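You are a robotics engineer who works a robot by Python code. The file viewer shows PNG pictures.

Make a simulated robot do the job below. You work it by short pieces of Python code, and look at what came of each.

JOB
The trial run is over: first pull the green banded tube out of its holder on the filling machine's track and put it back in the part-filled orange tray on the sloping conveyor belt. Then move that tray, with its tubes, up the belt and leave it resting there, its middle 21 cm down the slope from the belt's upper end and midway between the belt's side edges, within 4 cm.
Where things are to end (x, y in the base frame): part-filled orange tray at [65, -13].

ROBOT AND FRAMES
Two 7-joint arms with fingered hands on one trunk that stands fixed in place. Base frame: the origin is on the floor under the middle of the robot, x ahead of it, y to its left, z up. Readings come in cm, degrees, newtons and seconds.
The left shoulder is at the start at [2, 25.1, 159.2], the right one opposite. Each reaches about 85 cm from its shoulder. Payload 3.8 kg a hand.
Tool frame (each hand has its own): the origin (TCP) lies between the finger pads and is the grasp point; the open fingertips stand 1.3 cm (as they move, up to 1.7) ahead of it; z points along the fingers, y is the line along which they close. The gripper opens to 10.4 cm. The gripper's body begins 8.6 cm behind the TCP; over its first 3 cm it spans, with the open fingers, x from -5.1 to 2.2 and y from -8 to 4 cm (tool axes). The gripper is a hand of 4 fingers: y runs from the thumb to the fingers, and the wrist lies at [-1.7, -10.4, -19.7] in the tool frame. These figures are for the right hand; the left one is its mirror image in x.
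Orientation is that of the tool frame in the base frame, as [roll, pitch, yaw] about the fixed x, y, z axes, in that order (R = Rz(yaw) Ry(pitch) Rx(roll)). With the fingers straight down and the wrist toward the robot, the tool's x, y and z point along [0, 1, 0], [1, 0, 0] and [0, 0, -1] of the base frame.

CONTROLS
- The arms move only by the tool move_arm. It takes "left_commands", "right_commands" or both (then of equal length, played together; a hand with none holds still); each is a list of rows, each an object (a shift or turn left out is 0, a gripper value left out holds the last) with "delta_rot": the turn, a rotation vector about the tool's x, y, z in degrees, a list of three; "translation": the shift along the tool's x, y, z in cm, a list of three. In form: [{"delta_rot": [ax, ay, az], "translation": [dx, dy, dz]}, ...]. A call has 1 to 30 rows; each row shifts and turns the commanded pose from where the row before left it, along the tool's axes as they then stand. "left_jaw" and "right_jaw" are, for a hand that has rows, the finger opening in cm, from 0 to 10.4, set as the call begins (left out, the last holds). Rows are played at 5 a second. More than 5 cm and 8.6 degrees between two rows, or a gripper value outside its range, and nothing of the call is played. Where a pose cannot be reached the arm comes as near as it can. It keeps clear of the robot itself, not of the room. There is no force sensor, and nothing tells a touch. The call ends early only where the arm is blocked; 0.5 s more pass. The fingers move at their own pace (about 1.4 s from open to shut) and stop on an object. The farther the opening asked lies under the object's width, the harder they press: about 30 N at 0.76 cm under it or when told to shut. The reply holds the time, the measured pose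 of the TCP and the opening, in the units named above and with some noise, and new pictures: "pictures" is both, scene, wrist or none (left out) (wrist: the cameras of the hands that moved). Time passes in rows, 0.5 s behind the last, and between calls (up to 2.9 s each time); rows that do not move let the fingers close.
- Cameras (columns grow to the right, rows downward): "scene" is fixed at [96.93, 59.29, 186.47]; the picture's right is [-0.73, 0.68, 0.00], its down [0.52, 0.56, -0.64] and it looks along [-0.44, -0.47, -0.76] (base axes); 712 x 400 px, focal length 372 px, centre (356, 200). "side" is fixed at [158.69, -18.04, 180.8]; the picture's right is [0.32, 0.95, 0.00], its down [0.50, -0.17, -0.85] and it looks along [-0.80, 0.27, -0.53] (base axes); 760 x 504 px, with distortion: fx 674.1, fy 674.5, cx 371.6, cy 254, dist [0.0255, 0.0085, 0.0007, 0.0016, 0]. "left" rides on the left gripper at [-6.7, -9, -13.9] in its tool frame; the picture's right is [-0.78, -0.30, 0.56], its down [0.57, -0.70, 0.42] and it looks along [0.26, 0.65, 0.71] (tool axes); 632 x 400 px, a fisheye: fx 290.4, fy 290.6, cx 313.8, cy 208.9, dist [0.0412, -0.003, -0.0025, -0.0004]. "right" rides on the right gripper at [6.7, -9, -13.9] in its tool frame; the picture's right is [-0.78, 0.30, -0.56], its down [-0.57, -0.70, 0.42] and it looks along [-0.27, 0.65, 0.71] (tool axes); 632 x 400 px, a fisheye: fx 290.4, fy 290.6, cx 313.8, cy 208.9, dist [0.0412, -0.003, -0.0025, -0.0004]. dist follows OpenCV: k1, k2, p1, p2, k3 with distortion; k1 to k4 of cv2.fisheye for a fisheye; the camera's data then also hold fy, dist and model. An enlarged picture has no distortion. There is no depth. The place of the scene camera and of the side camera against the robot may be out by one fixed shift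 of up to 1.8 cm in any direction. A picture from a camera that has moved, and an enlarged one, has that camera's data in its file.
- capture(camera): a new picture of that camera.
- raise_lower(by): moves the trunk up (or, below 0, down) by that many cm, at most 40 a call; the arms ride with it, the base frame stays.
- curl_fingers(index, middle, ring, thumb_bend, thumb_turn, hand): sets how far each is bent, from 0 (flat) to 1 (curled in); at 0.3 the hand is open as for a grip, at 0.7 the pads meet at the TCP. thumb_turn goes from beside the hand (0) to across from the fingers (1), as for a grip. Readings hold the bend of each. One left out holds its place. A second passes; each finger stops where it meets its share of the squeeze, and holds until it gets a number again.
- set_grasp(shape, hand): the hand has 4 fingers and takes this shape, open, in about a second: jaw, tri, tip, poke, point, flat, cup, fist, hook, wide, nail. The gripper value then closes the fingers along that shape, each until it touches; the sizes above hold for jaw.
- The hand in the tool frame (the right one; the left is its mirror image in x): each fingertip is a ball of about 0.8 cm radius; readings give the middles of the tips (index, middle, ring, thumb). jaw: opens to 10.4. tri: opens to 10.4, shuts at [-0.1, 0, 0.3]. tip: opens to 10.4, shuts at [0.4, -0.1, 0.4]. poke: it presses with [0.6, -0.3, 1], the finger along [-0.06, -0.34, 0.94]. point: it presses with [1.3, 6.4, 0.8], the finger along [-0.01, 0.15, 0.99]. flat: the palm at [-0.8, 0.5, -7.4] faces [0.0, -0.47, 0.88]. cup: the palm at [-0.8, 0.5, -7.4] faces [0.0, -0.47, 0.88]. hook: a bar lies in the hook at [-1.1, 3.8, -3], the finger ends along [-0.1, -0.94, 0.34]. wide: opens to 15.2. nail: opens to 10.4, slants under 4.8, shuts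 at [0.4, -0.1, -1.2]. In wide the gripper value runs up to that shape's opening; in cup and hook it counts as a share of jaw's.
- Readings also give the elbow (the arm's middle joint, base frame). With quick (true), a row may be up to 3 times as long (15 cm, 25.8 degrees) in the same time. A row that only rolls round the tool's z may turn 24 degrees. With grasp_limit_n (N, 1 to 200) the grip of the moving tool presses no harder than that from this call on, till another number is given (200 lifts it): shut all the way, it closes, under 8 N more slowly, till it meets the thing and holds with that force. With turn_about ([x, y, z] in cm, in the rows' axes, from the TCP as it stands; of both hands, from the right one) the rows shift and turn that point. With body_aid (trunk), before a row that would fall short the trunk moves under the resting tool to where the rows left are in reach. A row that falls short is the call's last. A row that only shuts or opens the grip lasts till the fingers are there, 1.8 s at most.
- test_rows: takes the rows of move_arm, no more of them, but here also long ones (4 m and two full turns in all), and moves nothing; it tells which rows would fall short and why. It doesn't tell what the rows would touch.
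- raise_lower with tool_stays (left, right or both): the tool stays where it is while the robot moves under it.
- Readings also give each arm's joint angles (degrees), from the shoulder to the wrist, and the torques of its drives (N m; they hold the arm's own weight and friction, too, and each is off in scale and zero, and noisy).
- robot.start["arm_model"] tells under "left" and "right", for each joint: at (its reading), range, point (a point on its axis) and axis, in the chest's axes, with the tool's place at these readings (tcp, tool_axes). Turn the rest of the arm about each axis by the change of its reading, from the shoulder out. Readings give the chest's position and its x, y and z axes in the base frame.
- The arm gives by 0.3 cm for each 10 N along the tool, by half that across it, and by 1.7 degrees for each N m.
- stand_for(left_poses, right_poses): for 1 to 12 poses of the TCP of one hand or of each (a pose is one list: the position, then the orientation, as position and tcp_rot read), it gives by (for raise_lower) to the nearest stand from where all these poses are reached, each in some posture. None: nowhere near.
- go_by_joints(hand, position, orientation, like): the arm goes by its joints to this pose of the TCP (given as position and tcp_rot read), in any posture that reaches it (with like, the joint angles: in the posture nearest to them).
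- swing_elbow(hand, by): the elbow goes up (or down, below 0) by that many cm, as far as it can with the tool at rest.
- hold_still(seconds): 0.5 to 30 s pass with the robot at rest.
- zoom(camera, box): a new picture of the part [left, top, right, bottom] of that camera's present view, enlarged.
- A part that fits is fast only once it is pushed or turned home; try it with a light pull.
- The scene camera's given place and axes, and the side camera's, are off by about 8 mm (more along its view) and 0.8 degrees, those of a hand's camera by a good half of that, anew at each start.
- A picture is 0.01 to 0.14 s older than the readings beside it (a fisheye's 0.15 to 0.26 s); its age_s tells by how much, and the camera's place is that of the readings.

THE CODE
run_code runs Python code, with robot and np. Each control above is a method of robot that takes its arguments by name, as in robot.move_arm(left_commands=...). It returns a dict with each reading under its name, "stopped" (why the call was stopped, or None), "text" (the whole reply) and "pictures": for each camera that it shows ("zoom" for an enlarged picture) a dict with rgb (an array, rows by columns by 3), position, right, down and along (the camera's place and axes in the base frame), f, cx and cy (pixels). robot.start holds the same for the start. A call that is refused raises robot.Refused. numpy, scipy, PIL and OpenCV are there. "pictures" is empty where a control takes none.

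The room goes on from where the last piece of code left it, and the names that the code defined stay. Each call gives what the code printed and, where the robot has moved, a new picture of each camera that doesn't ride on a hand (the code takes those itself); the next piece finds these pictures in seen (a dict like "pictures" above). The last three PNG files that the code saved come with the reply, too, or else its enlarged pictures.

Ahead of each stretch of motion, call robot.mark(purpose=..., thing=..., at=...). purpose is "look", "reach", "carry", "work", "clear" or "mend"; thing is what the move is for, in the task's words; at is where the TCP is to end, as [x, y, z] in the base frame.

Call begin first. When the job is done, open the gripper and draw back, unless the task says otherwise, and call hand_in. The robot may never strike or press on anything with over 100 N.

Request:
begin()

```text
The code runs in /workdir/runs/start0.
t: 0.0
left_position: [50.24, 24.76, 134.86]
left_tcp_rot: [-179.9, 0.0, 89.9]
left_grip_width: 10.38
left_shape: jaw
left_bend: [0.3, 0.3, 0.3, 0.3, 0.98]
left_fingertips: [[-1.24, 5.91, 0.3], [1.06, 6.0, 0.36], [3.43, 5.98, -0.1], [0.01, -6.1, 0.11]]
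left_joint angles: [41.4, 42.4, -35.7, 116.5, 36.2, -91.9, 43.4]
left_joint torques: [11.54, 2.55, 3.68, 1.16, -0.28, 0.64, 0.15]
left_elbow: [20.45, 45.6, 142.04]
right_position: [53.59, -13.9, 144.11]
right_tcp_rot: [-179.9, -0.1, 90.0]
right_grip_width: 10.34
right_shape: jaw
right_bend: [0.3, 0.3, 0.3, 0.3, 0.98]
right_fingertips: [[1.18, 5.9, 0.32], [-1.16, 5.99, 0.36], [-3.54, 5.86, -0.01], [0.03, -5.98, 0.06]]
right_joint angles: [126.3, 28.4, -128.6, 106.0, 76.7, -53.0, 82.2]
right_joint torques: [11.53, -1.29, 5.71, -1.39, -0.83, 0.0, 0.05]
right_elbow: [26.63, -38.12, 174.87]
trunk travel left (down, up): [-74.2, 1.4]
chest position: [0.36, 0.05, 159.06]
chest axes: [[1.0, -0.0002, -0.0025], [0.0002, 1.0, -0.0004], [0.0025, 0.0004, 1.0]]
at 0 s; pictures: scene, side
```

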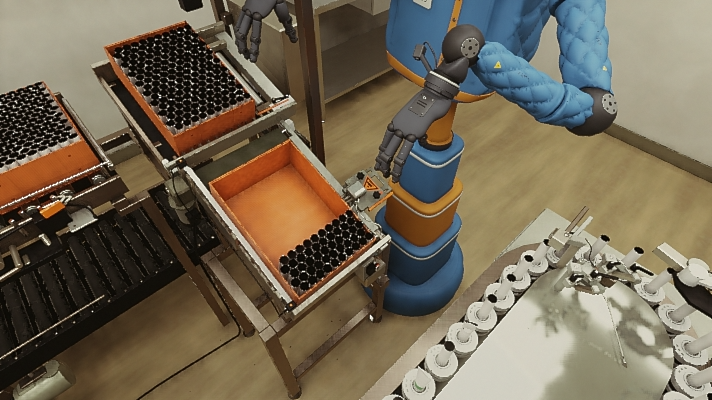

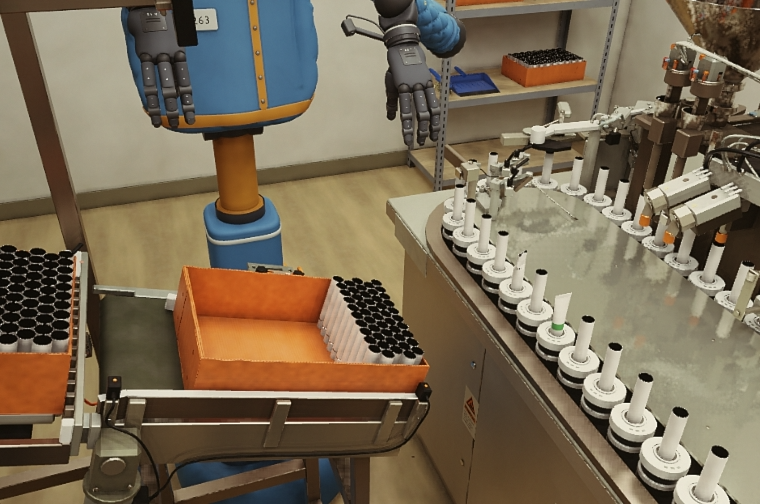

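```python
from PIL import Image
import json
print(robot.start.keys())
print(json.dumps(robot.start['arm_model']))
for k,v in robot.start['pictures'].items():
    print(k,{a:b for a,b in v.items() if a!='rgb'})
def sv(p,name):
    Image.fromarray(np.asarray(p['rgb']).astype('uint8')).save(name)
Z={}
def zm(cam,box,name):
    r=robot.zoom(camera=cam,box=box)
    p=r['pictures']['zoom']
    Z[name]=p
    sv(p,name+'.png')
    print(name,p['rgb'].shape,{a:b for a,b in p.items() if a!='rgb'})
    return p
zm('side',[500,260,620,380],'s_tube')
zm('scene',[370,330,490,400],'c_tube')
zm('side',[70,230,450,480],'s_tray')
```

```text
dict_keys(['stopped', 'text', 't', 'left_position', 'left_tcp_rot', 'left_grip_width', 'left_shape', 'left_bend', 'left_fingertips', 'left_joint angles', 'left_joint torques', 'left_elbow', 'right_position', 'right_tcp_rot', 'right_grip_width', 'right_shape', 'right_bend', 'right_fingertips', 'right_joint angles', 'right_joint torques', 'right_elbow', 'trunk travel left (down, up)', 'chest position', 'chest axes', 'pictures', 'arm_model'])
{"left": {"at": [41.42, 42.41, -35.69, 116.5, 36.22, -91.89, 43.41], "range": [[-66.0, 170.0], [-23.0, 147.0], [-147.0, 147.0], [2.0, 144.0], [-164.0, 164.0], [-115.0, 115.0], [-172.0, 172.0]], "point": [[1.54, 18.1, 0.09], [1.54, 25.01, 0.09], [6.28, 31.53, -5.24], [19.91, 45.48, -16.98], [27.68, 40.16, -13.68], [38.98, 26.27, -4.27], [42.31, 26.27, -8.65]], "axis": [[0.0, -1.0, -0.0004], [0.7479, -0.0002, 0.6638], [-0.4901, -0.6746, 0.552], [-0.0727, -0.5994, -0.7972], [-0.5586, 0.6866, -0.4653], [-0.5469, -0.7267, -0.4158], [-0.6048, -0.0005, 0.7964]], "slides": [false, false, false, false, false, false, false], "tcp": [49.5, 24.59, -23.88], "tool_axes": [[-0.0006, 1.0, 0.0002], [1.0, 0.0006, 0.0037], [0.0037, 0.0002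, -1.0]]}, "right": {"at": [126.34, 28.44, -128.64, 105.95, 76.69, -53.0, 82.22], "range": [[-66.0, 170.0], [-23.0, 147.0], [-147.0, 147.0], [2.0, 144.0], [-164.0, 164.0], [-115.0, 115.0], [-172.0, 172.0]], "point": [[1.54, -18.22, 0.08], [1.54, -25.12, 0.08], [8.38, -29.73, 5.13], [26.31, -38.45, 16.11], [33.16, -31.71, 13.43], [42.27, -15.7, 5.06], [45.6, -15.7, 0.69]], "axis": [[0.0, -1.0, -0.0004], [0.5949, 0.0003, -0.8038], [0.7068, -0.4764, 0.5229], [-0.2256, 0.5488, 0.8049], [0.4504, 0.7914, -0.4133], [0.7887, -0.1357, 0.5997], [0.6053, 0.0002, -0.796]], "slides": [false, false, false, false, false, false, false], "tcp": [52.8, -14.01, -14.54], "tool_axes": [[0.0001, 1.0, 0.0004], [1.0, -0.0001, 0.0043], [0.0043, 0.0004, -1.0]]}}
scene {'position': array([ 96.93,  59.29, 186.47]), 'right': array([-0.7348,  0.6783,  0.    ]), 'down': array([ 0.5185,  0.5618, -0.6446]), 'along': array([-0.4372, -0.4737, -0.7645]), 'f': 372.5, 'cx': 356.0, 'cy': 200.0, 'age_s': 0.042}
right {'position': array([ 44.85,  -7.14, 158.18]), 'right': array([ 0.2965, -0.7755,  0.5573]), 'down': array([-0.7019, -0.5727, -0.4235]), 'along': array([ 0.6476, -0.2656, -0.7142]), 'f': 290.4, 'cx': 313.8, 'cy': 208.9, 'fy': 290.6, 'dist': array([ 0.0412, -0.003 , -0.0025, -0.0004]), 'model': 'fisheye', 'age_s': 0.16}
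left {'position': array([ 41.37,  17.9 , 148.9 ]), 'right': array([-0.2973, -0.7766, -0.5555]), 'down': array([-0.7012,  0.5724, -0.4249]), 'along': array([ 0.648 ,  0.2633, -0.7146]), 'f': 290.4, 'cx': 313.8, 'cy': 208.9, 'fy': 290.6, 'dist': array([ 0.0412, -0.003 , -0.0025, -0.0004]), 'model': 'fisheye', 'age_s': 0.234}
side {'position': array([158.69, -18.04, 180.8 ]), 'right': array([0.3235, 0.9462, 0.    ]), 'down': array([ 0.5003, -0.171 , -0.8488]), 'along': array([-0.8032,  0.2746, -0.5287]), 'f': 674.1, 'cx': 371.6, 'cy': 254.0, 'fy': 674.5, 'dist': array([0.0255, 0.0085, 0.0007, 0.0016, 0.    ]), 'model': 'radial', 'age_s': 0.03}
s_tube (505, 760, 3) {'position': array([158.69, -18.04, 180.8 ]), 'right': array([0.3235, 0.9462, 0.    ]), 'down': array([ 0.5003, -0.171 , -0.8488]), 'along': array([-0.8032,  0.2746, -0.5287]), 'f': 2842.1, 'cx': -410.8, 'cy': -24.9, 'age_s': 0.03}
c_tube (400, 712, 3) {'position': array([ 96.93,  59.29, 186.47]), 'right': array([-0.7348,  0.6783,  0.    ]), 'down': array([ 0.5185,  0.5618, -0.6446]), 'along': array([-0.4372, -0.4737, -0.7645]), 'f': 2128.7, 'cx': -66.9, 'cy': -742.9, 'age_s': 0.042}
s_tray (505, 760, 3) {'position': array([158.69, -18.04, 180.8 ]), 'right': array([0.3235, 0.9462, 0.    ]), 'down': array([ 0.5003, -0.171 , -0.8488]), 'along': array([-0.8032,  0.2746, -0.5287]), 'f': 1352.0, 'cx': 602.8, 'cy': 50.6, 'age_s': 0.03}
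at 0 s; pictures: s_tube.png, c_tube.png, s_tray.png
```

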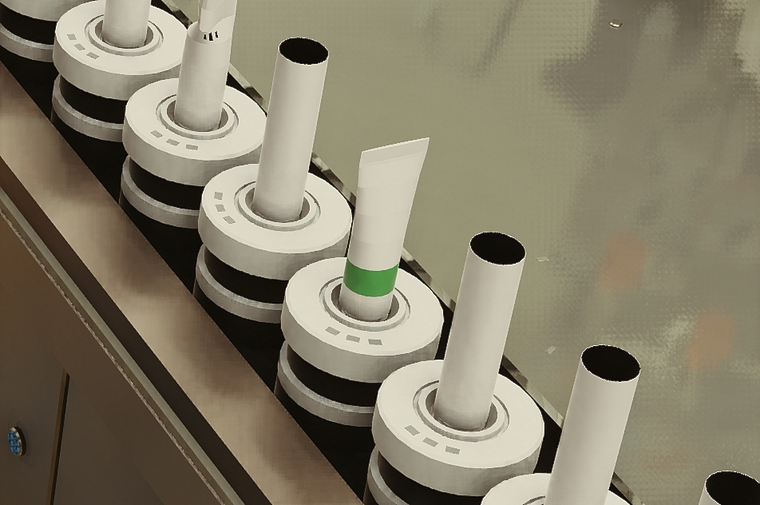

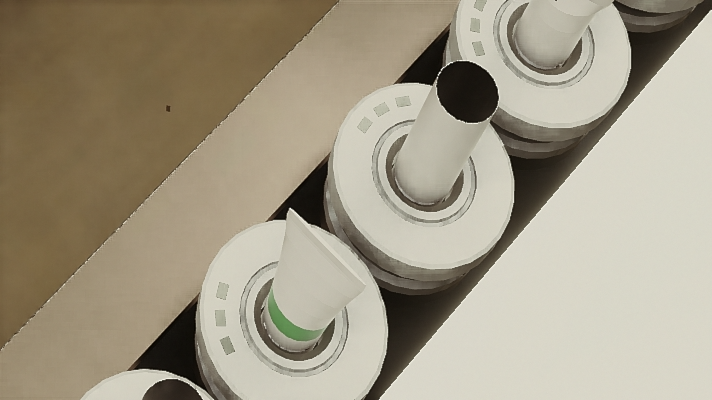

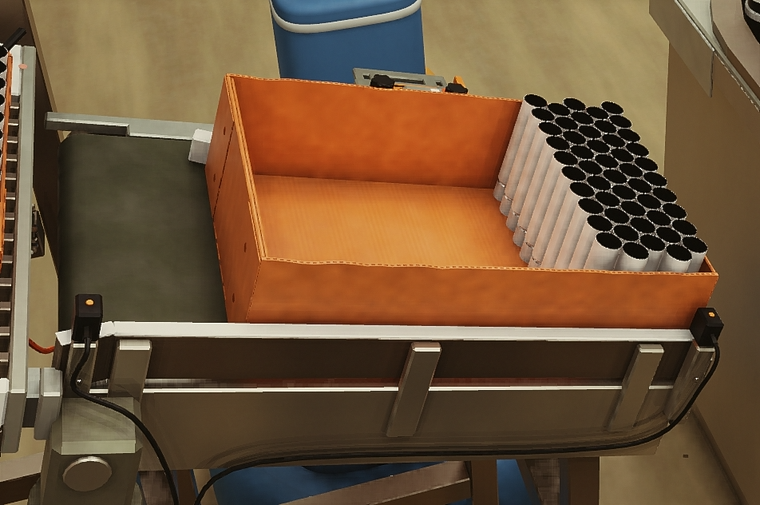

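```python
zm('scene',[150,110,410,330],'c_tray')
sv(robot.start['pictures']['left'],'l0.png')
sv(robot.start['pictures']['right'],'r0.png')
```

```text
c_tray (400, 712, 3) {'position': array([ 96.93,  59.29, 186.47]), 'right': array([-0.7348,  0.6783,  0.    ]), 'down': array([ 0.5185,  0.5618, -0.6446]), 'along': array([-0.4372, -0.4737, -0.7645]), 'f': 677.3, 'cx': 494.2, 'cy': 163.6, 'age_s': 0.042}
at 0 s; pictures: c_tray.png, l0.png, r0.png
```

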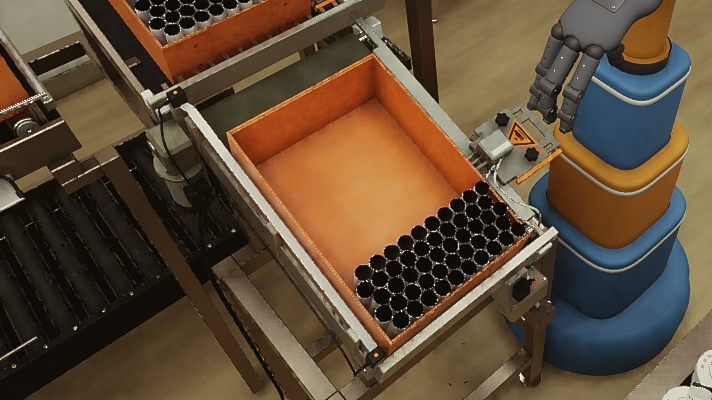

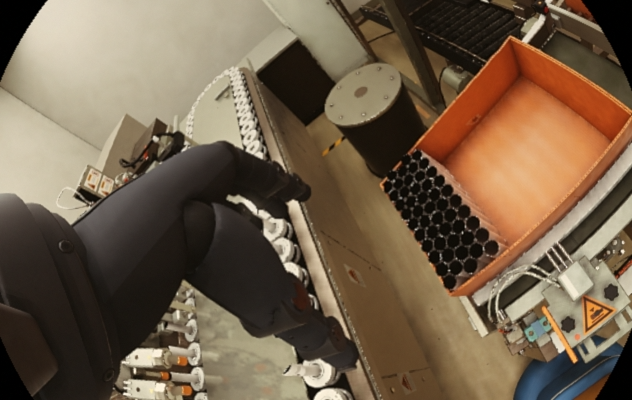

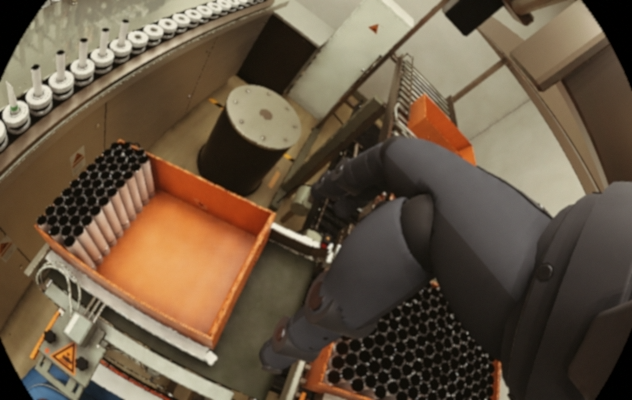

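```python
zm('left',[370,20,632,310],'l_tray')
zm('right',[20,120,340,400],'r_tray')
zm('right',[0,20,160,170],'r_tube')
```

```text
l_tray (632, 632, 3) {'position': array([ 41.37,  17.9 , 148.9 ]), 'right': array([-0.2973, -0.7766, -0.5555]), 'down': array([-0.7012,  0.5724, -0.4249]), 'along': array([ 0.648 ,  0.2633, -0.7146]), 'f': 230.2, 'cx': 138.3, 'cy': 493.3, 'age_s': 0.234}
r_tray (632, 632, 3) {'position': array([ 44.85,  -7.14, 158.18]), 'right': array([ 0.2965, -0.7755,  0.5573]), 'down': array([-0.7019, -0.5727, -0.4235]), 'along': array([ 0.6476, -0.2656, -0.7142]), 'f': 241.7, 'cx': 518.1, 'cy': 113.6, 'age_s': 0.16}
r_tube (632, 632, 3) {'position': array([ 44.85,  -7.14, 158.18]), 'right': array([ 0.2965, -0.7755,  0.5573]), 'down': array([-0.7019, -0.5727, -0.4235]), 'along': array([ 0.6476, -0.2656, -0.7142]), 'f': 316.4, 'cx': 678.3, 'cy': 678.3, 'age_s': 0.16}
at 0 s; pictures: l_tray.png, r_tray.png, r_tube.png
```

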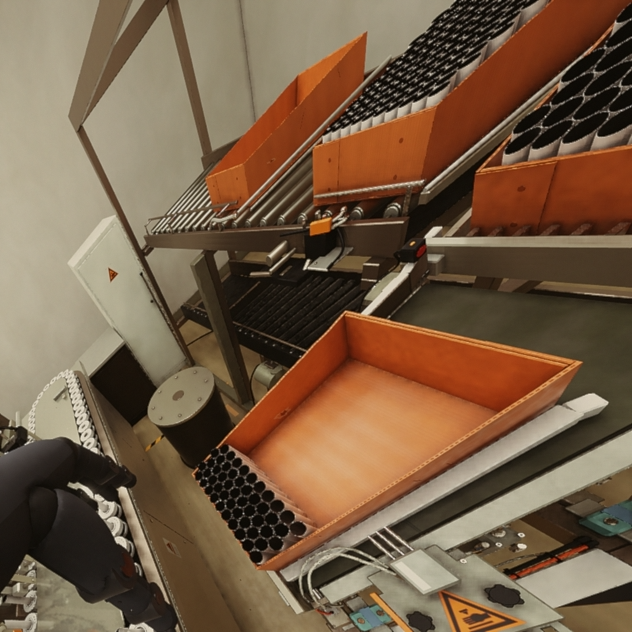

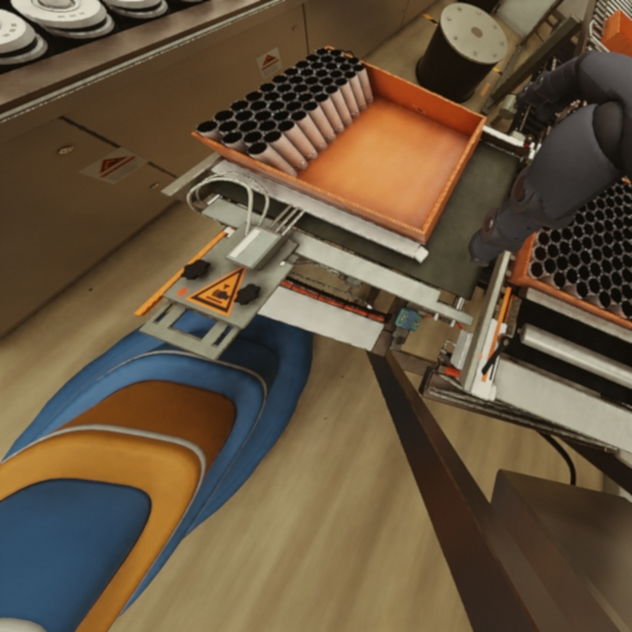

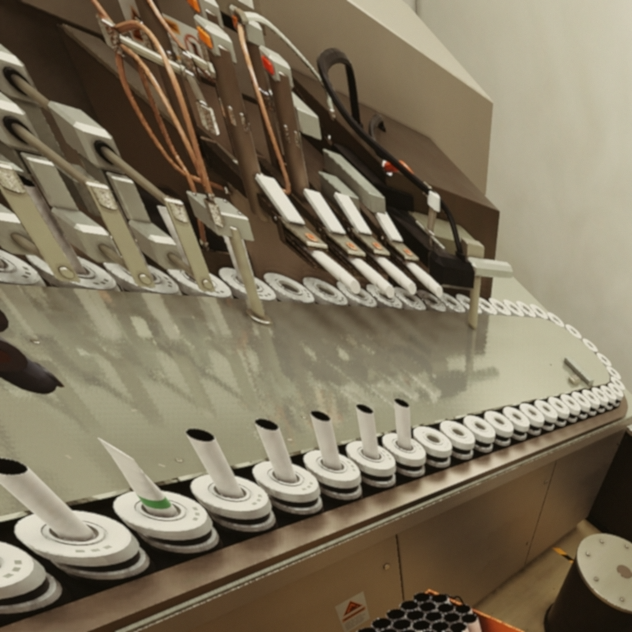

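```python
import cv2
from scipy.spatial.transform import Rotation as Rot
from scipy.optimize import least_squares
np.set_printoptions(precision=2,suppress=True,linewidth=150)
def Rc(p): return np.array([p['right'],p['down'],p['along']],float).T
def camdir(p,uv):
    u,v=uv
    f=p['f'];fy=p.get('fy',f)
    if p.get('model')=='fisheye':
        K=np.array([[f,0,p['cx']],[0,fy,p['cy']],[0,0,1]])
        x=cv2.fisheye.undistortPoints(np.array([[[u,v]]],float),K,np.array(p['dist'],float))[0,0]
    elif p.get('model')=='radial':
        K=np.array([[f,0,p['cx']],[0,fy,p['cy']],[0,0,1]])
        x=cv2.undistortPoints(np.array([[[u,v]]],float),K,np.array(p['dist'],float))[0,0]
    else: x=[(u-p['cx'])/f,(v-p['cy'])/fy]
    d=np.array([x[0],x[1],1.]);return d/np.linalg.norm(d)
def ray(p,uv):
    d=Rc(p)@camdir(p,uv); return np.array(p['position'],float),d/np.linalg.norm(d)
def proj(p,X):
    X=np.atleast_2d(np.array(X,float))
    c=(X-np.array(p['position']))@Rc(p)
    f=p['f'];fy=p.get('fy',f)
    K=np.array([[f,0,p['cx']],[0,fy,p['cy']],[0,0,1]])
    if p.get('model')=='fisheye':
        return cv2.fisheye.projectPoints(c.reshape(-1,1,3),np.zeros(3),np.zeros(3),K,np.array(p['dist'],float))[0].reshape(-1,2)
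    if p.get('model')=='radial':
        return cv2.projectPoints(c.reshape(-1,1,3),np.zeros(3),np.zeros(3),K,np.array(p['dist'],float))[0].reshape(-1,2)
    return np.c_[c[:,0]/c[:,2]*f+p['cx'],c[:,1]/c[:,2]*fy+p['cy']]
def tri(obs):
    A=np.zeros((3,3));b=np.zeros(3);rs=[]
    for p,uv in obs:
        if isinstance(p,str): p=Z[p]
        o,d=ray(p,uv);M=np.eye(3)-np.outer(d,d);A+=M;b+=M@o;rs.append((o,M))
    X=np.linalg.solve(A,b)
    return X,np.array([np.linalg.norm(M@(X-o)) for o,M in rs])
OBS={
'A':[('s_tray',(226,75)),('c_tray',(374,54)),('l_tray',(581,363)),('r_tray',(424,238))],
'B':[('s_tray',(261,260)),('c_tray',(227,133)),('l_tray',(345,312)),('r_tray',(486,117))],
'C':[('s_tray',(717,275)),('c_tray',(390,349)),('l_tray',(192,474)),('r_tray',(329,46))],
'D':[('c_tray',(533,230)),('l_tray',(259,569)),('r_tray',(193,133))],
'g1':[('s_tube',(361,152)),('c_tube',(290,208))],
'g2':[('s_tube',(429,138)),('c_tube',(366,286))],
'n1':[('s_tube',(303,51)),('c_tube',(467,91)),('r_tube',(10,467))],
'n2':[('s_tube',(497,248)),('r_tube',(200,435))],
'n3':[('s_tube',(611,363)),('r_tube',(267,425))],
}
for k,o in OBS.items(): print(k,*tri(o))
```

```text
A [ 52.13 -17.09 113.95] [1.1  1.64 0.18 0.69]
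B [ 78.7  -16.96 114.02] [1.09 1.4  0.38 0.53]
C [ 78.84  20.28 101.75] [1.38 1.77 0.45 0.46]
D [ 52.38  20.15 101.2 ] [0.37 0.42 0.54]
g1 [ 70.66  50.18 105.05] [1.02 1.02]
g2 [ 70.67  53.77 105.05] [1.02 1.02]
n1 [ 61.77  52.16 104.13] [1.03 1.24 0.45]
n2 [ 77.2   51.93 104.4 ] [0.15 0.15]
n3 [ 85.34  51.99 104.25] [0.16 0.16]
at 0 s; pictures: none, as the robot has not moved
```

```python
from PIL import ImageDraw
S0=robot.start['pictures']
def zq(cam,box):
    return robot.zoom(camera=cam,box=[int(round(b)) for b in box])['pictures']['zoom']
def crop_at(cam,X,half=25,base=None,out=300):
    base=base or S0[cam]
    u,v=proj(base,X)[0]
    H,W=base['rgb'].shape[:2]
    box=[max(0,u-half),max(0,v-half),min(W,u+half),min(H,v+half)]
    p=zq(cam,box)
    return p
def montage(items,name,cols=4,cell=380):
    rows=(len(items)+cols-1)//cols
    M=Image.new('RGB',(cols*cell,rows*cell))
    for i,(lab,im) in enumerate(items):
        im=im.copy(); ImageDraw.Draw(im).text((3,3),lab,fill=(0,255,255))
        M.paste(im,((i%cols)*cell,(i//cols)*cell))
    M.save(name)
def subview(p,X,wcm=8,cell=380):
    # crop of picture p about 3D point X; returns pinhole picture dict
    u,v=proj(p,X)[0]
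    depth=(np.array(X)-p['position'])@np.array(p['along'])
    hw=wcm/2*p['f']/depth
    s=cell/(2*hw)
    M=np.array([[s,0,cell/2-s*u],[0,s,cell/2-s*v]])
    im=cv2.warpAffine(np.asarray(p['rgb']).astype('uint8'),M,(cell,cell),flags=cv2.INTER_CUBIC)
    q=dict(p);q['rgb']=im;q['f']=p['f']*s;q['cx']=s*p['cx']+M[0,2];q['cy']=s*p['cy']+M[1,2]
    return q
P={k:tri(o)[0] for k,o in OBS.items()}
SV={}
def sheet(names,pts,cams,fn,wcm=10,bases=None):
    items=[]
    for n in names:
        for c in cams:
            try:
                p=crop_at(c,pts[n],base=(bases or S0)[c])
                q=subview(p,pts[n],wcm)
                SV[(n,c)]=q
                items.append((n+' '+c,Image.fromarray(q['rgb'])))
            except Exception as e:
                print(n,c,e); items.append((n+' '+c,Image.new('RGB',(380,380))))
    montage(items,fn,cols=len(cams))
sheet(['A','B'],P,['scene','side','left','right'],'m1.png')
sheet(['C','D'],P,['scene','side','left','right'],'m2.png')
```

```text
at 0 s; pictures: m1.png, m2.png
```

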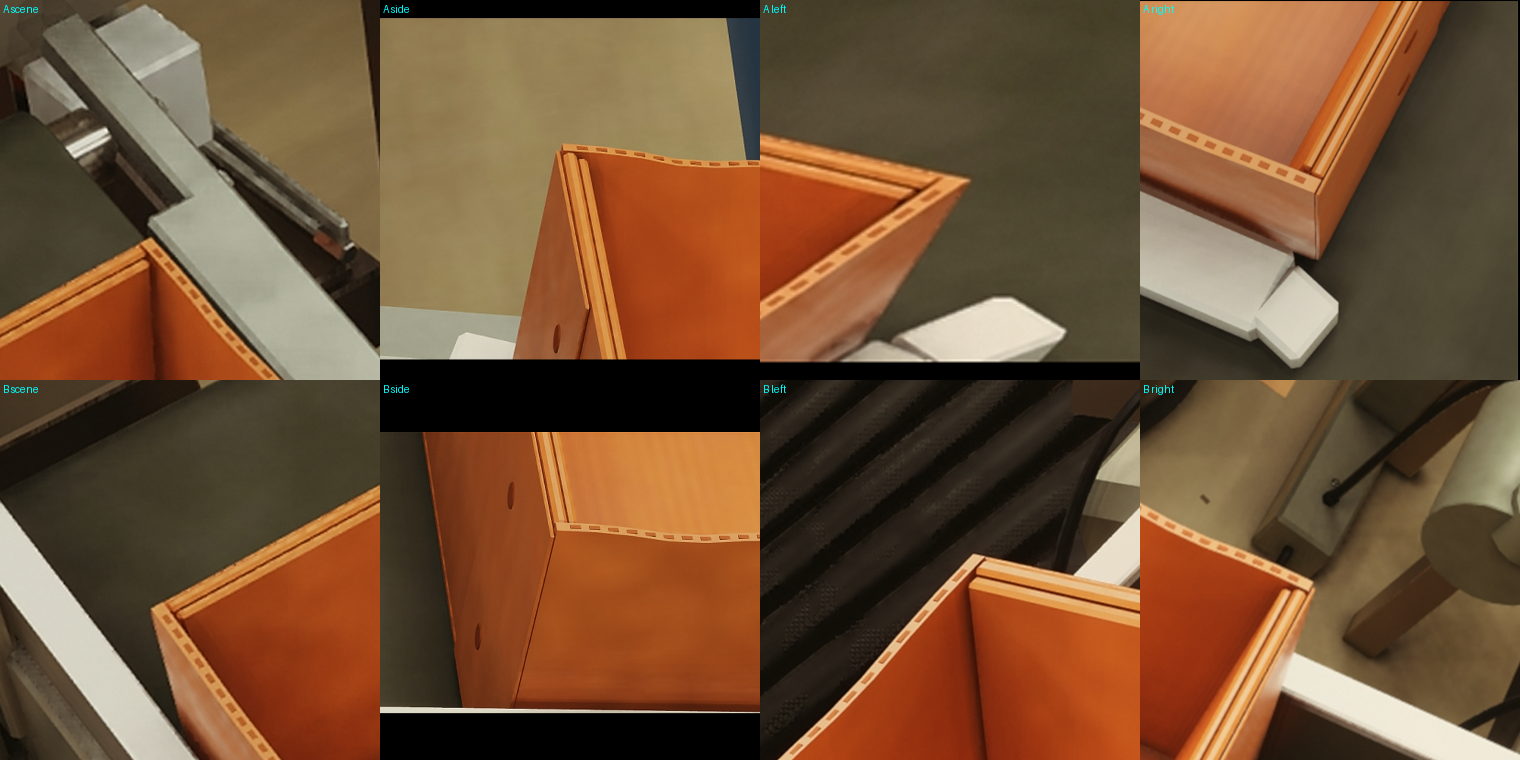

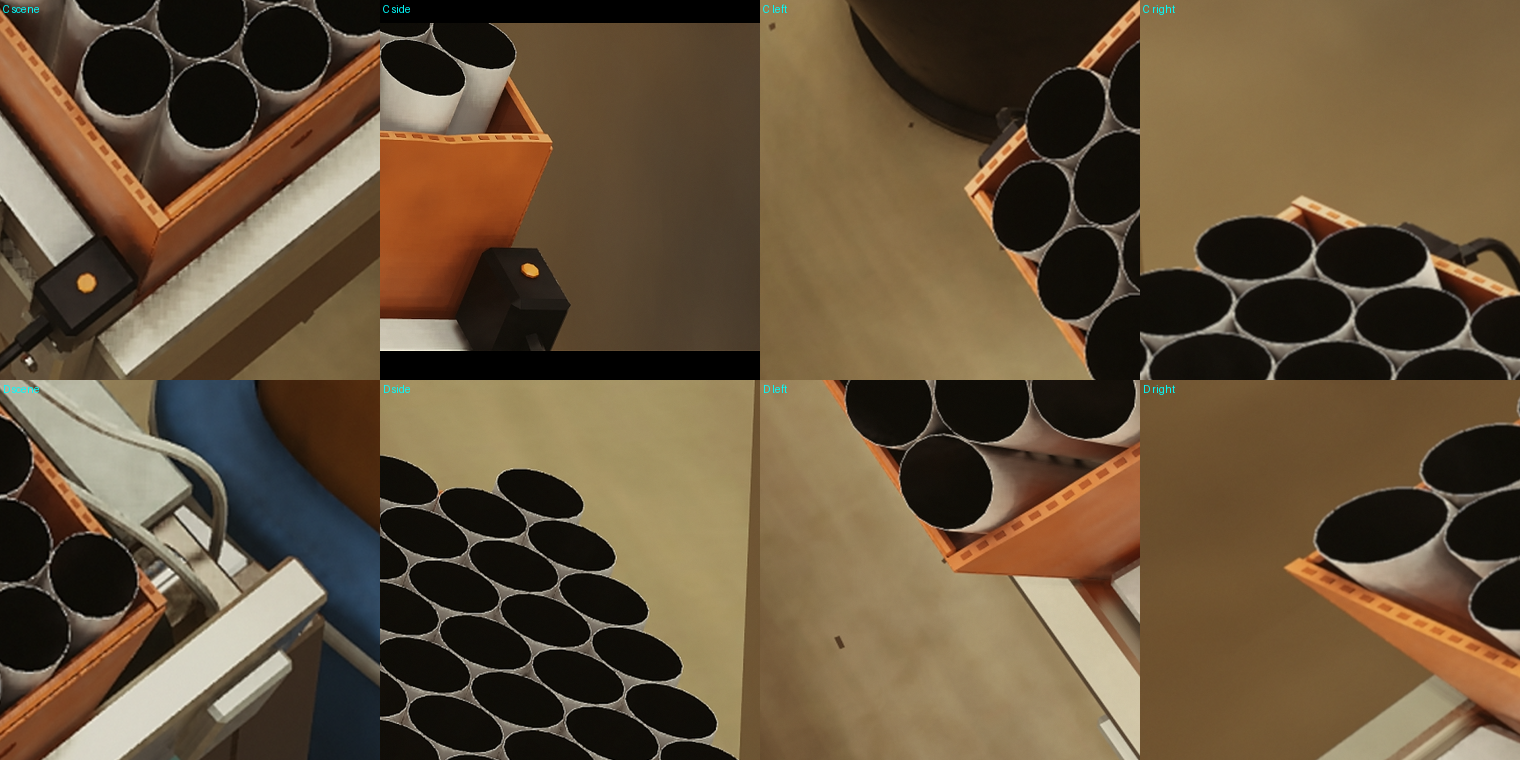

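```python
def Rof(rpy): return Rot.from_euler('xyz',rpy,degrees=True).as_matrix()
def tips(r,h):
    return np.array(r[h+'_position'])+np.array(r[h+'_fingertips'])@Rof(r[h+'_tcp_rot']).T
st=robot.start
P['g']=(P['g1']+P['g2'])/2
P['Lm']=tips(st,'left')[1];P['Rm']=tips(st,'right')[1];P['Lt']=tips(st,'left')[3];P['Rt']=tips(st,'right')[3]
print(tips(st,'left'),tips(st,'right'))
sheet(['g','n1'],P,['scene','side','left','right'],'m1.png')
sheet(['Lm','Rm'],P,['scene','side','left','right'],'m2.png',wcm=12)
sheet(['Lt','Rt'],P,['scene','side','left','right'],'m3.png',wcm=12)
```

```text
[[ 56.15  23.51 134.55]
 [ 56.24  25.81 134.49]
 [ 56.23  28.18 134.95]
 [ 44.14  24.78 134.76]] [[ 59.49 -12.72 143.78]
 [ 59.58 -15.06 143.74]
 [ 59.45 -17.44 144.1 ]
 [ 47.61 -13.87 144.06]]
Rm left -99 is not a number from 0 to 400
Lt right -69 is not a number from 0 to 632
Rt left 475 is not a number from 0 to 400
at 0 s; pictures: m1.png, m2.png, m3.png
```

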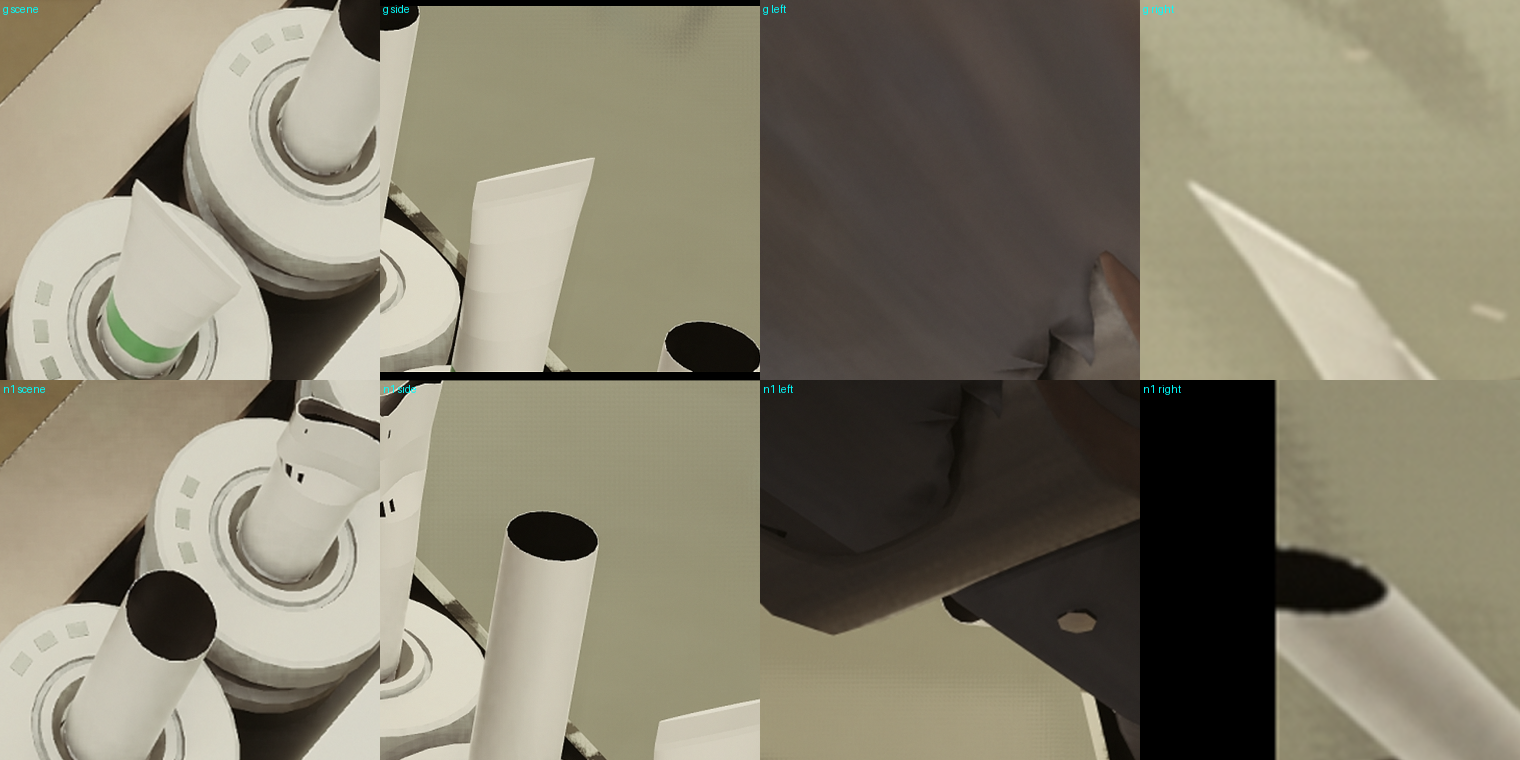

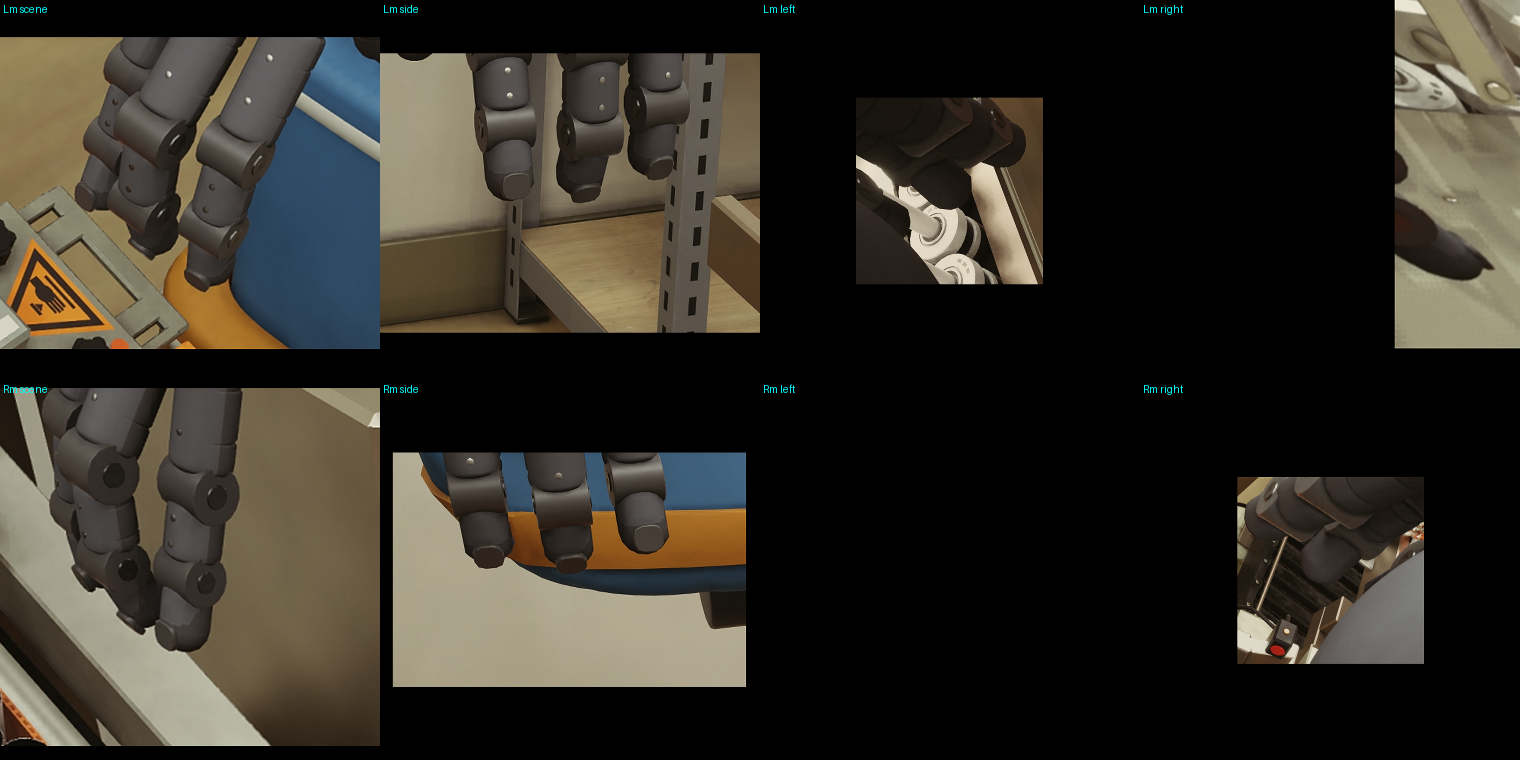

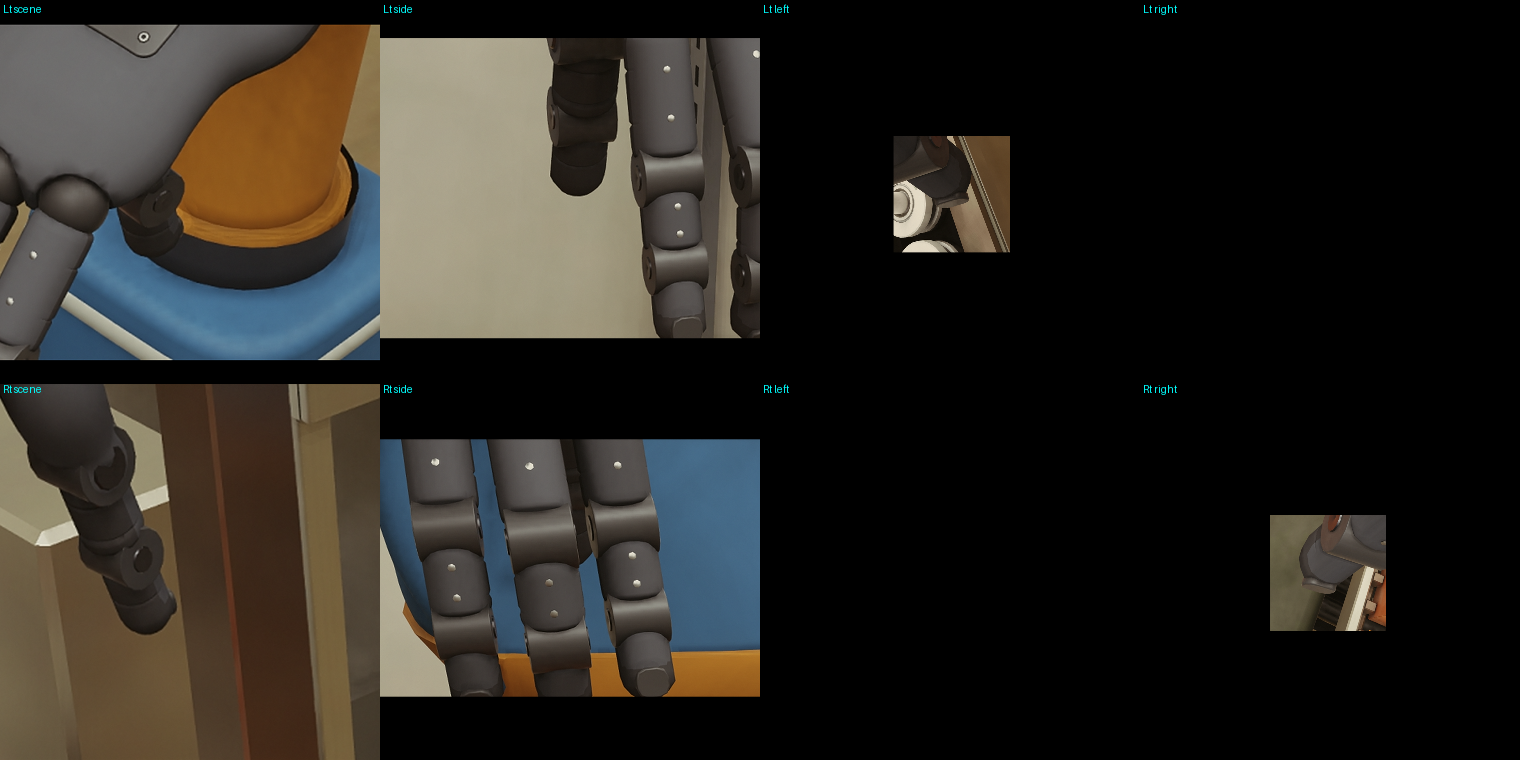

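```python
BA={
'A':[(SV['A','scene'],'scene',(150,238)),(SV['A','side'],'side',(182,144)),(SV['A','left'],'left',(210,180)),(SV['A','right'],'right',(177,192))],
'B':[(SV['B','scene'],'scene',(151,228)),(SV['B','side'],'side',(175,149)),(SV['B','left'],'left',(214,174)),(SV['B','right'],'right',(174,203))],
'C':[(SV['C','scene'],'scene',(163,228)),(SV['C','side'],'side',(171,142)),(SV['C','left'],'left',(205,187)),(SV['C','right'],'right',(161,196))],
'D':[(SV['D','scene'],'scene',(164,222)),(SV['D','left'],'left',(195,191)),(SV['D','right'],'right',(144,187))],
'g1':[(SV['g','scene'],'scene',(136,180)),(SV['g','side'],'side',(97,182)),(SV['g','right'],'right',(217,284))],
'g2':[(SV['g','scene'],'scene',(241,290)),(SV['g','side'],'side',(215,158)),(SV['g','right'],'right',(48,180))],
'n1':[(SV['n1','scene'],'scene',(171,235)),(SV['n1','side'],'side',(172,156))],
'n2':[(Z['s_tube'],'side',(497,248)),(Z['r_tube'],'right',(200,435))],
'n3':[(Z['s_tube'],'side',(611,363)),(Z['r_tube'],'right',(267,425))],
'led':[(SV['C','scene'],'scene',(86,283)),(SV['C','side'],'side',(150,270))],
'tD':[(SV['D','scene'],'scene',(94,195)),(SV['D','side'],'side',(160,113)),(SV['D','left'],'left',(186,102)),(SV['D','right'],'right',(241,145))],
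}
TL=tips(st,'left');TR=tips(st,'right')
KN=[(TL[0],SV['Lm','scene'],'scene',(98,186)),(TL[1],SV['Lm','scene'],'scene',(153,230)),(TL[2],SV['Lm','scene'],'scene',(209,266)),
(TL[0],SV['Lm','side'],'side',(128,175)),(TL[1],SV['Lm','side'],'side',(202,177)),(TL[2],SV['Lm','side'],'side',(271,155)),
(TL[3],SV['Lt','side'],'side',(198,170)),(TL[3],SV['Lt','scene'],'scene',(150,230)),
(TR[0],SV['Rm','scene'],'scene',(183,246)),(TR[1],SV['Rm','scene'],'scene',(133,227)),(TR[2],SV['Rm','scene'],'scene',(93,187)),
(TR[2],SV['Rm','side'],'side',(107,162)),(TR[1],SV['Rm','side'],'side',(187,167)),(TR[0],SV['Rm','side'],'side',(263,146)),
(TR[3],SV['Rt','scene'],'scene',(146,227))]
CAMS=['scene','side','left','right']
CAL={c:np.zeros(6) for c in CAMS}
def fix(p,c,cal=None):
    x=(cal or CAL)[c]
    R=Rc(p);q=dict(p)
    q['position']=np.array(p['position'])+R@x[:3]
    R2=R@Rot.from_rotvec(np.radians(x[3:])).as_matrix()
    q['right'],q['down'],q['along']=R2.T
    return q
def rres(p,c,uv,X,cal):
    q=fix(p,c,cal);o,d=ray(q,uv);v=X-o
    e=v-d*(v@d)
    return e
def bundle(verbose=True):
    names=list(BA)
    X0=[tri([(fix(p,c),uv) for p,c,uv in BA[n]])[0] for n in names]
    def f(x):
        cal={c:x[6*i:6*i+6] for i,c in enumerate(CAMS)}
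        r=[]
        for i,n in enumerate(names):
            X=x[24+3*i:27+3*i]
            for p,c,uv in BA[n]: r+=list(rres(p,c,uv,X,cal)/(0.06 if c in('scene','side') else 0.1))
        for X,p,c,uv in KN: r+=list(rres(p,c,uv,X,cal)/0.3)
        for c in CAMS:
            s=(1.2,0.6) if c in('scene','side') else (0.35,0.45)
            r+=list(cal[c][:3]/s[0])+list(cal[c][3:]/s[1])
        return np.array(r)
    sol=least_squares(f,np.r_[np.concatenate([CAL[c] for c in CAMS]),np.concatenate(X0)],loss='soft_l1',f_scale=2)
    x=sol.x
    for i,c in enumerate(CAMS): CAL[c]=x[6*i:6*i+6].copy(); print(c,CAL[c])
    for i,n in enumerate(names):
        P[n]=x[24+3*i:27+3*i].copy()
        if verbose: print(n,P[n],np.array([np.linalg.norm(rres(p,c,uv,P[n],CAL)) for p,c,uv in BA[n]]))
    print(np.array([np.linalg.norm(rres(p,c,uv,X,CAL)) for X,p,c,uv in KN]))
bundle()
```

```text
scene [ 1.09 -0.7   1.2   0.55  0.17 -0.03]
side [-0.48 -0.07  1.05 -0.26  0.22 -0.38]
left [-0.01  0.21 -0.16 -0.29  0.01  0.19]
right [ 0.13  0.24 -0.24 -0.02 -0.06  0.05]
A [ 51.58 -16.87 114.21] [0.02 0.01 0.02 0.04]
B [ 77.74 -16.92 114.16] [0.02 0.02 0.05 0.05]
C [ 77.68  20.24 102.19] [0.03 0.01 0.07 0.05]
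D [ 51.6   20.24 102.25] [0.02 0.03 0.04]
g1 [ 68.96  50.17 104.31] [0.   0.   0.01]
g2 [ 68.99  53.79 104.28] [0.03 0.03 0.01]
n1 [ 60.82  51.97 104.32] [0.01 0.01]
n2 [ 77.05  51.97 104.25] [0. 0.]
n3 [ 85.18  51.99 104.18] [0.02 0.05]
led [79.58 18.98 99.71] [0. 0.]
tD [ 53.12  19.12 103.78] [0.01 0.01 0.01 0.02]
[0.19 0.07 0.13 0.07 0.22 0.22 0.1  0.14 0.16 0.2  0.22 0.1  0.09 0.25 0.08]
at 0 s; pictures: none, as the robot has not moved
```

```python
def zc(cam,box,name,save=True):
    p=fix(zq(cam,box),cam); Z[name]=p
    if save: sv(p,name+'.png')
    return p
zc('side',[60,240,280,440],'s_up')
zc('scene',[150,110,310,210],'c_up')
zc('right',[150,180,350,400],'r_up')
```

```text
at 0 s; pictures: s_up.png, c_up.png, r_up.png
```

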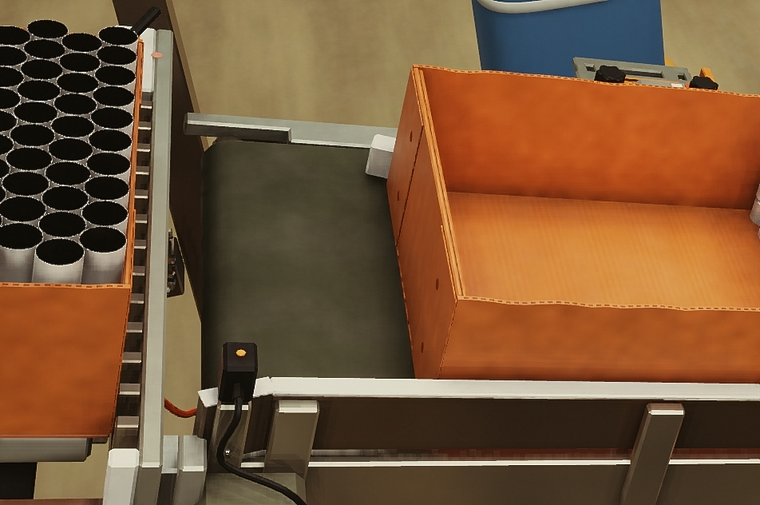

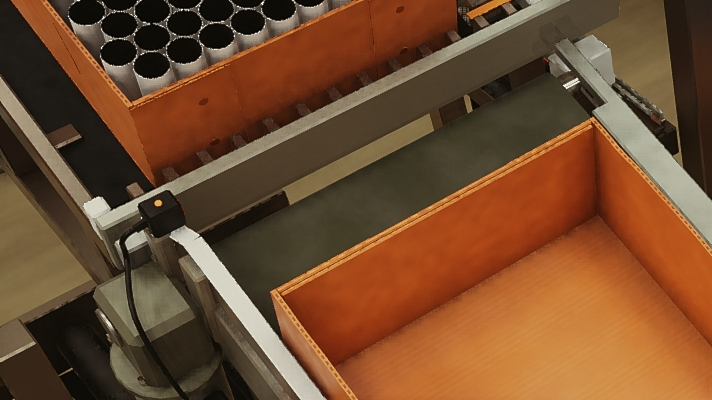

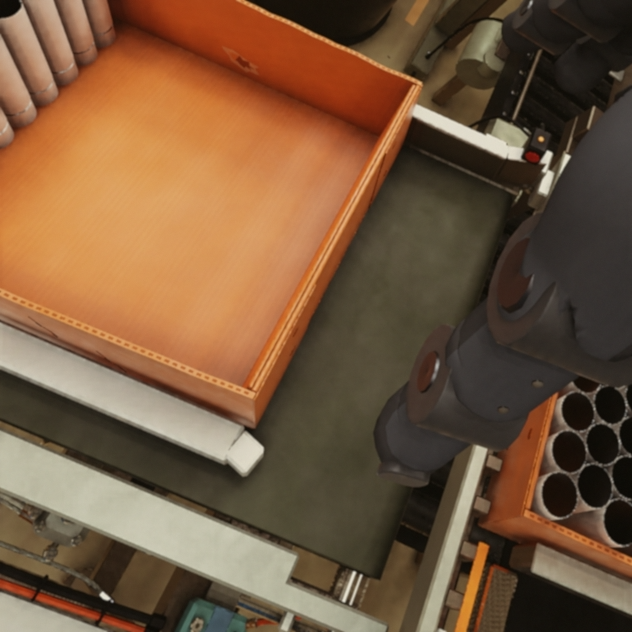

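```python
zc('side',[300,260,440,400],'s_tb')
zc('scene',[260,195,400,315],'c_tb')
zc('right',[60,130,180,270],'r_tb')
```

```text
at 0 s; pictures: s_tb.png, c_tb.png, r_tb.png
```

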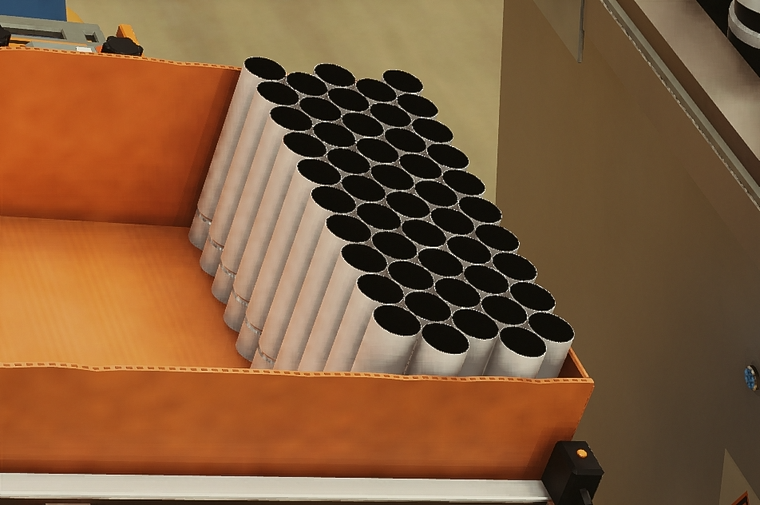

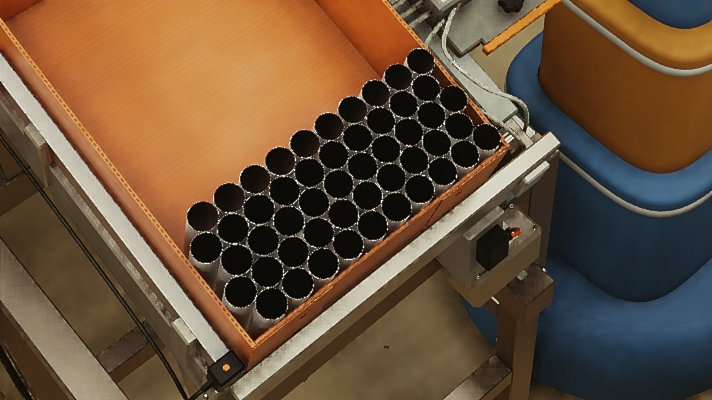

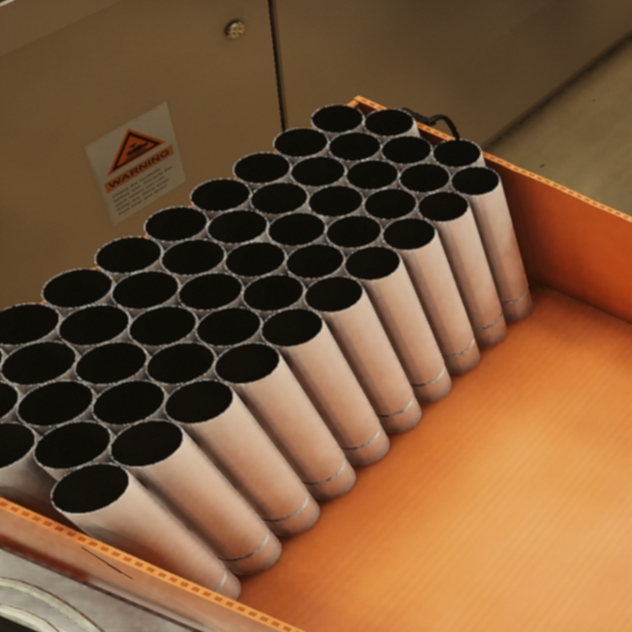

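```python
for k in ['s_tube','s_tray']: Z[k+'F']=fix(Z[k],'side')
for k in ['c_tube','c_tray']: Z[k+'F']=fix(Z[k],'scene')
for k in ['r_tube','r_tray']: Z[k+'F']=fix(Z[k],'right')
Z['l_trayF']=fix(Z['l_tray'],'left')
uu=(P['C']+P['D']-P['A']-P['B'])/2; print(np.linalg.norm(uu),np.degrees(np.arctan2(-uu[2],uu[1])))
th=np.radians(17.9)
U=np.array([0,np.cos(th),-np.sin(th)]);N=np.array([0,np.sin(th),np.cos(th)]);EX=np.array([1.,0,0])
O=np.array([0,-16.9,114.19])
def toS(X): X=np.array(X)-O; return np.array([X@EX,X@U,X@N])
def frS(x,s,h): return O+x*EX+s*U+h*N
def onp(p,uv,p0,n):
    if isinstance(p,str): p=Z[p]
    o,d=ray(p,uv);return o+d*((np.array(p0)-o)@n)/(d@n)
def T(name,obs):
    X,e=tri(obs);print(name,X,'S',toS(X),e);P[name]=X;return X
T('floorA',[('c_up',(598,215)),('l_trayF',(499,412))])
T('floorB',[('r_up',(380,135)),('l_trayF',(350,357))])
T('t5_0',[('s_tb',(264,69)),('c_tb',(420,61)),('r_tb',(90,488))])
T('t5_9',[('s_tb',(397,320)),('c_tb',(203,217)),('r_tb',(476,181))])
T('t5_4',[('s_tb',(319,172)),('c_tb',(329,127)),('r_tb',(292,328))])
T('t5_5',[('s_tb',(333,200)),('c_tb',(305,143)),('r_tb',(334,294))])
T('led_up',[('s_up',(240,353)),('c_up',(158,203)),('r_up',(541,139))])
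T('beltcorner',[('s_up',(215,141)),('c_up',(548,73)),('r_up',(374,578))])
T('fullC',[('s_up',(131,287)),('c_up',(131,106))])
T('holder',[('s_tubeF',(365,303)),('c_tubeF',(293,318))])
T('holder_n1',[('s_tubeF',(278,206)),('c_tubeF',(425,172))])
print('floor from side', toS(onp('s_up',(600,202),[52,0,0],EX)))
print('bottom A outer', toS(onp('r_up',(254,428),[51.58,0,0],EX)))
```

```text
39.014709076764966 17.86099839209057
floorA [ 53.48 -15.53 106.62] S [53.48  3.63 -6.78] [0.21 0.21]
floorB [ 77.   -17.79 104.32] S [77.    2.19 -9.67] [0.12 0.12]
t5_0 [ 53.13  11.19 106.3 ] S [53.13 29.16  1.12] [0.01 0.03 0.04]
t5_9 [ 74.93  11.2  106.22] S [74.93 29.19  1.05] [0.02 0.   0.01]
t5_4 [ 62.81  11.21 106.22] S [62.81 29.2   1.05] [0.02 0.03 0.02]
t5_5 [ 65.23  11.18 106.26] S [65.23 29.16  1.08] [0.04 0.04 0.02]
led_up [ 79.56 -28.82 115.  ] S [ 79.56 -11.59  -2.89] [0.04 0.06 0.07]
beltcorner [ 46.6 -31.4 107.3] S [ 46.6  -11.68 -11.02] [0.11 0.17 0.08]
fullC [ 77.54 -33.64 119.45] S [ 77.54 -17.55  -0.14] [0.09 0.09]
holder [68.99 51.97 95.03] S [68.99 71.43  2.93] [0.01 0.01]
holder_n1 [60.79 52.03 94.98] S [60.79 71.5   2.91] [0.03 0.03]
floor from side [ 52.    15.98 -10.4 ]
bottom A outer [ 51.58   0.04 -10.36]
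at 0 s; pictures: none, as the robot has not moved
```

```python
def Rtool(z,y):
    z=np.array(z,float);z/=np.linalg.norm(z);y=np.array(y,float);y-=z*(y@z);y/=np.linalg.norm(y)
    return np.c_[np.cross(y,z),y,z]
def rpy(R): return Rot.from_matrix(R).as_euler('xyz',degrees=True)
def pose(p,R): return [float(v) for v in list(p)+list(rpy(R))]
def Rtilt(a): a=np.radians(a); return Rtool([0,np.sin(a),-np.cos(a)],[1,0,0])
for a in [0,20,30,45,60]:
    r=robot.stand_for(left_poses=[pose([69,52,102],Rtilt(a)),pose([69,52,112],Rtilt(a))])
    print(a,r['text'])
zc('side',[0,0,380,300],'s_ul')
zc('scene',[160,0,420,180],'c_ul')
zc('right',[330,0,632,260],'r_ul')
```

```text
0 by: None
20 by: -50.0
30 by: -50.0
45 by: -50.0
60 by: -60.0
at 0 s; pictures: scene, side, s_ul.png, c_ul.png, r_ul.png
```

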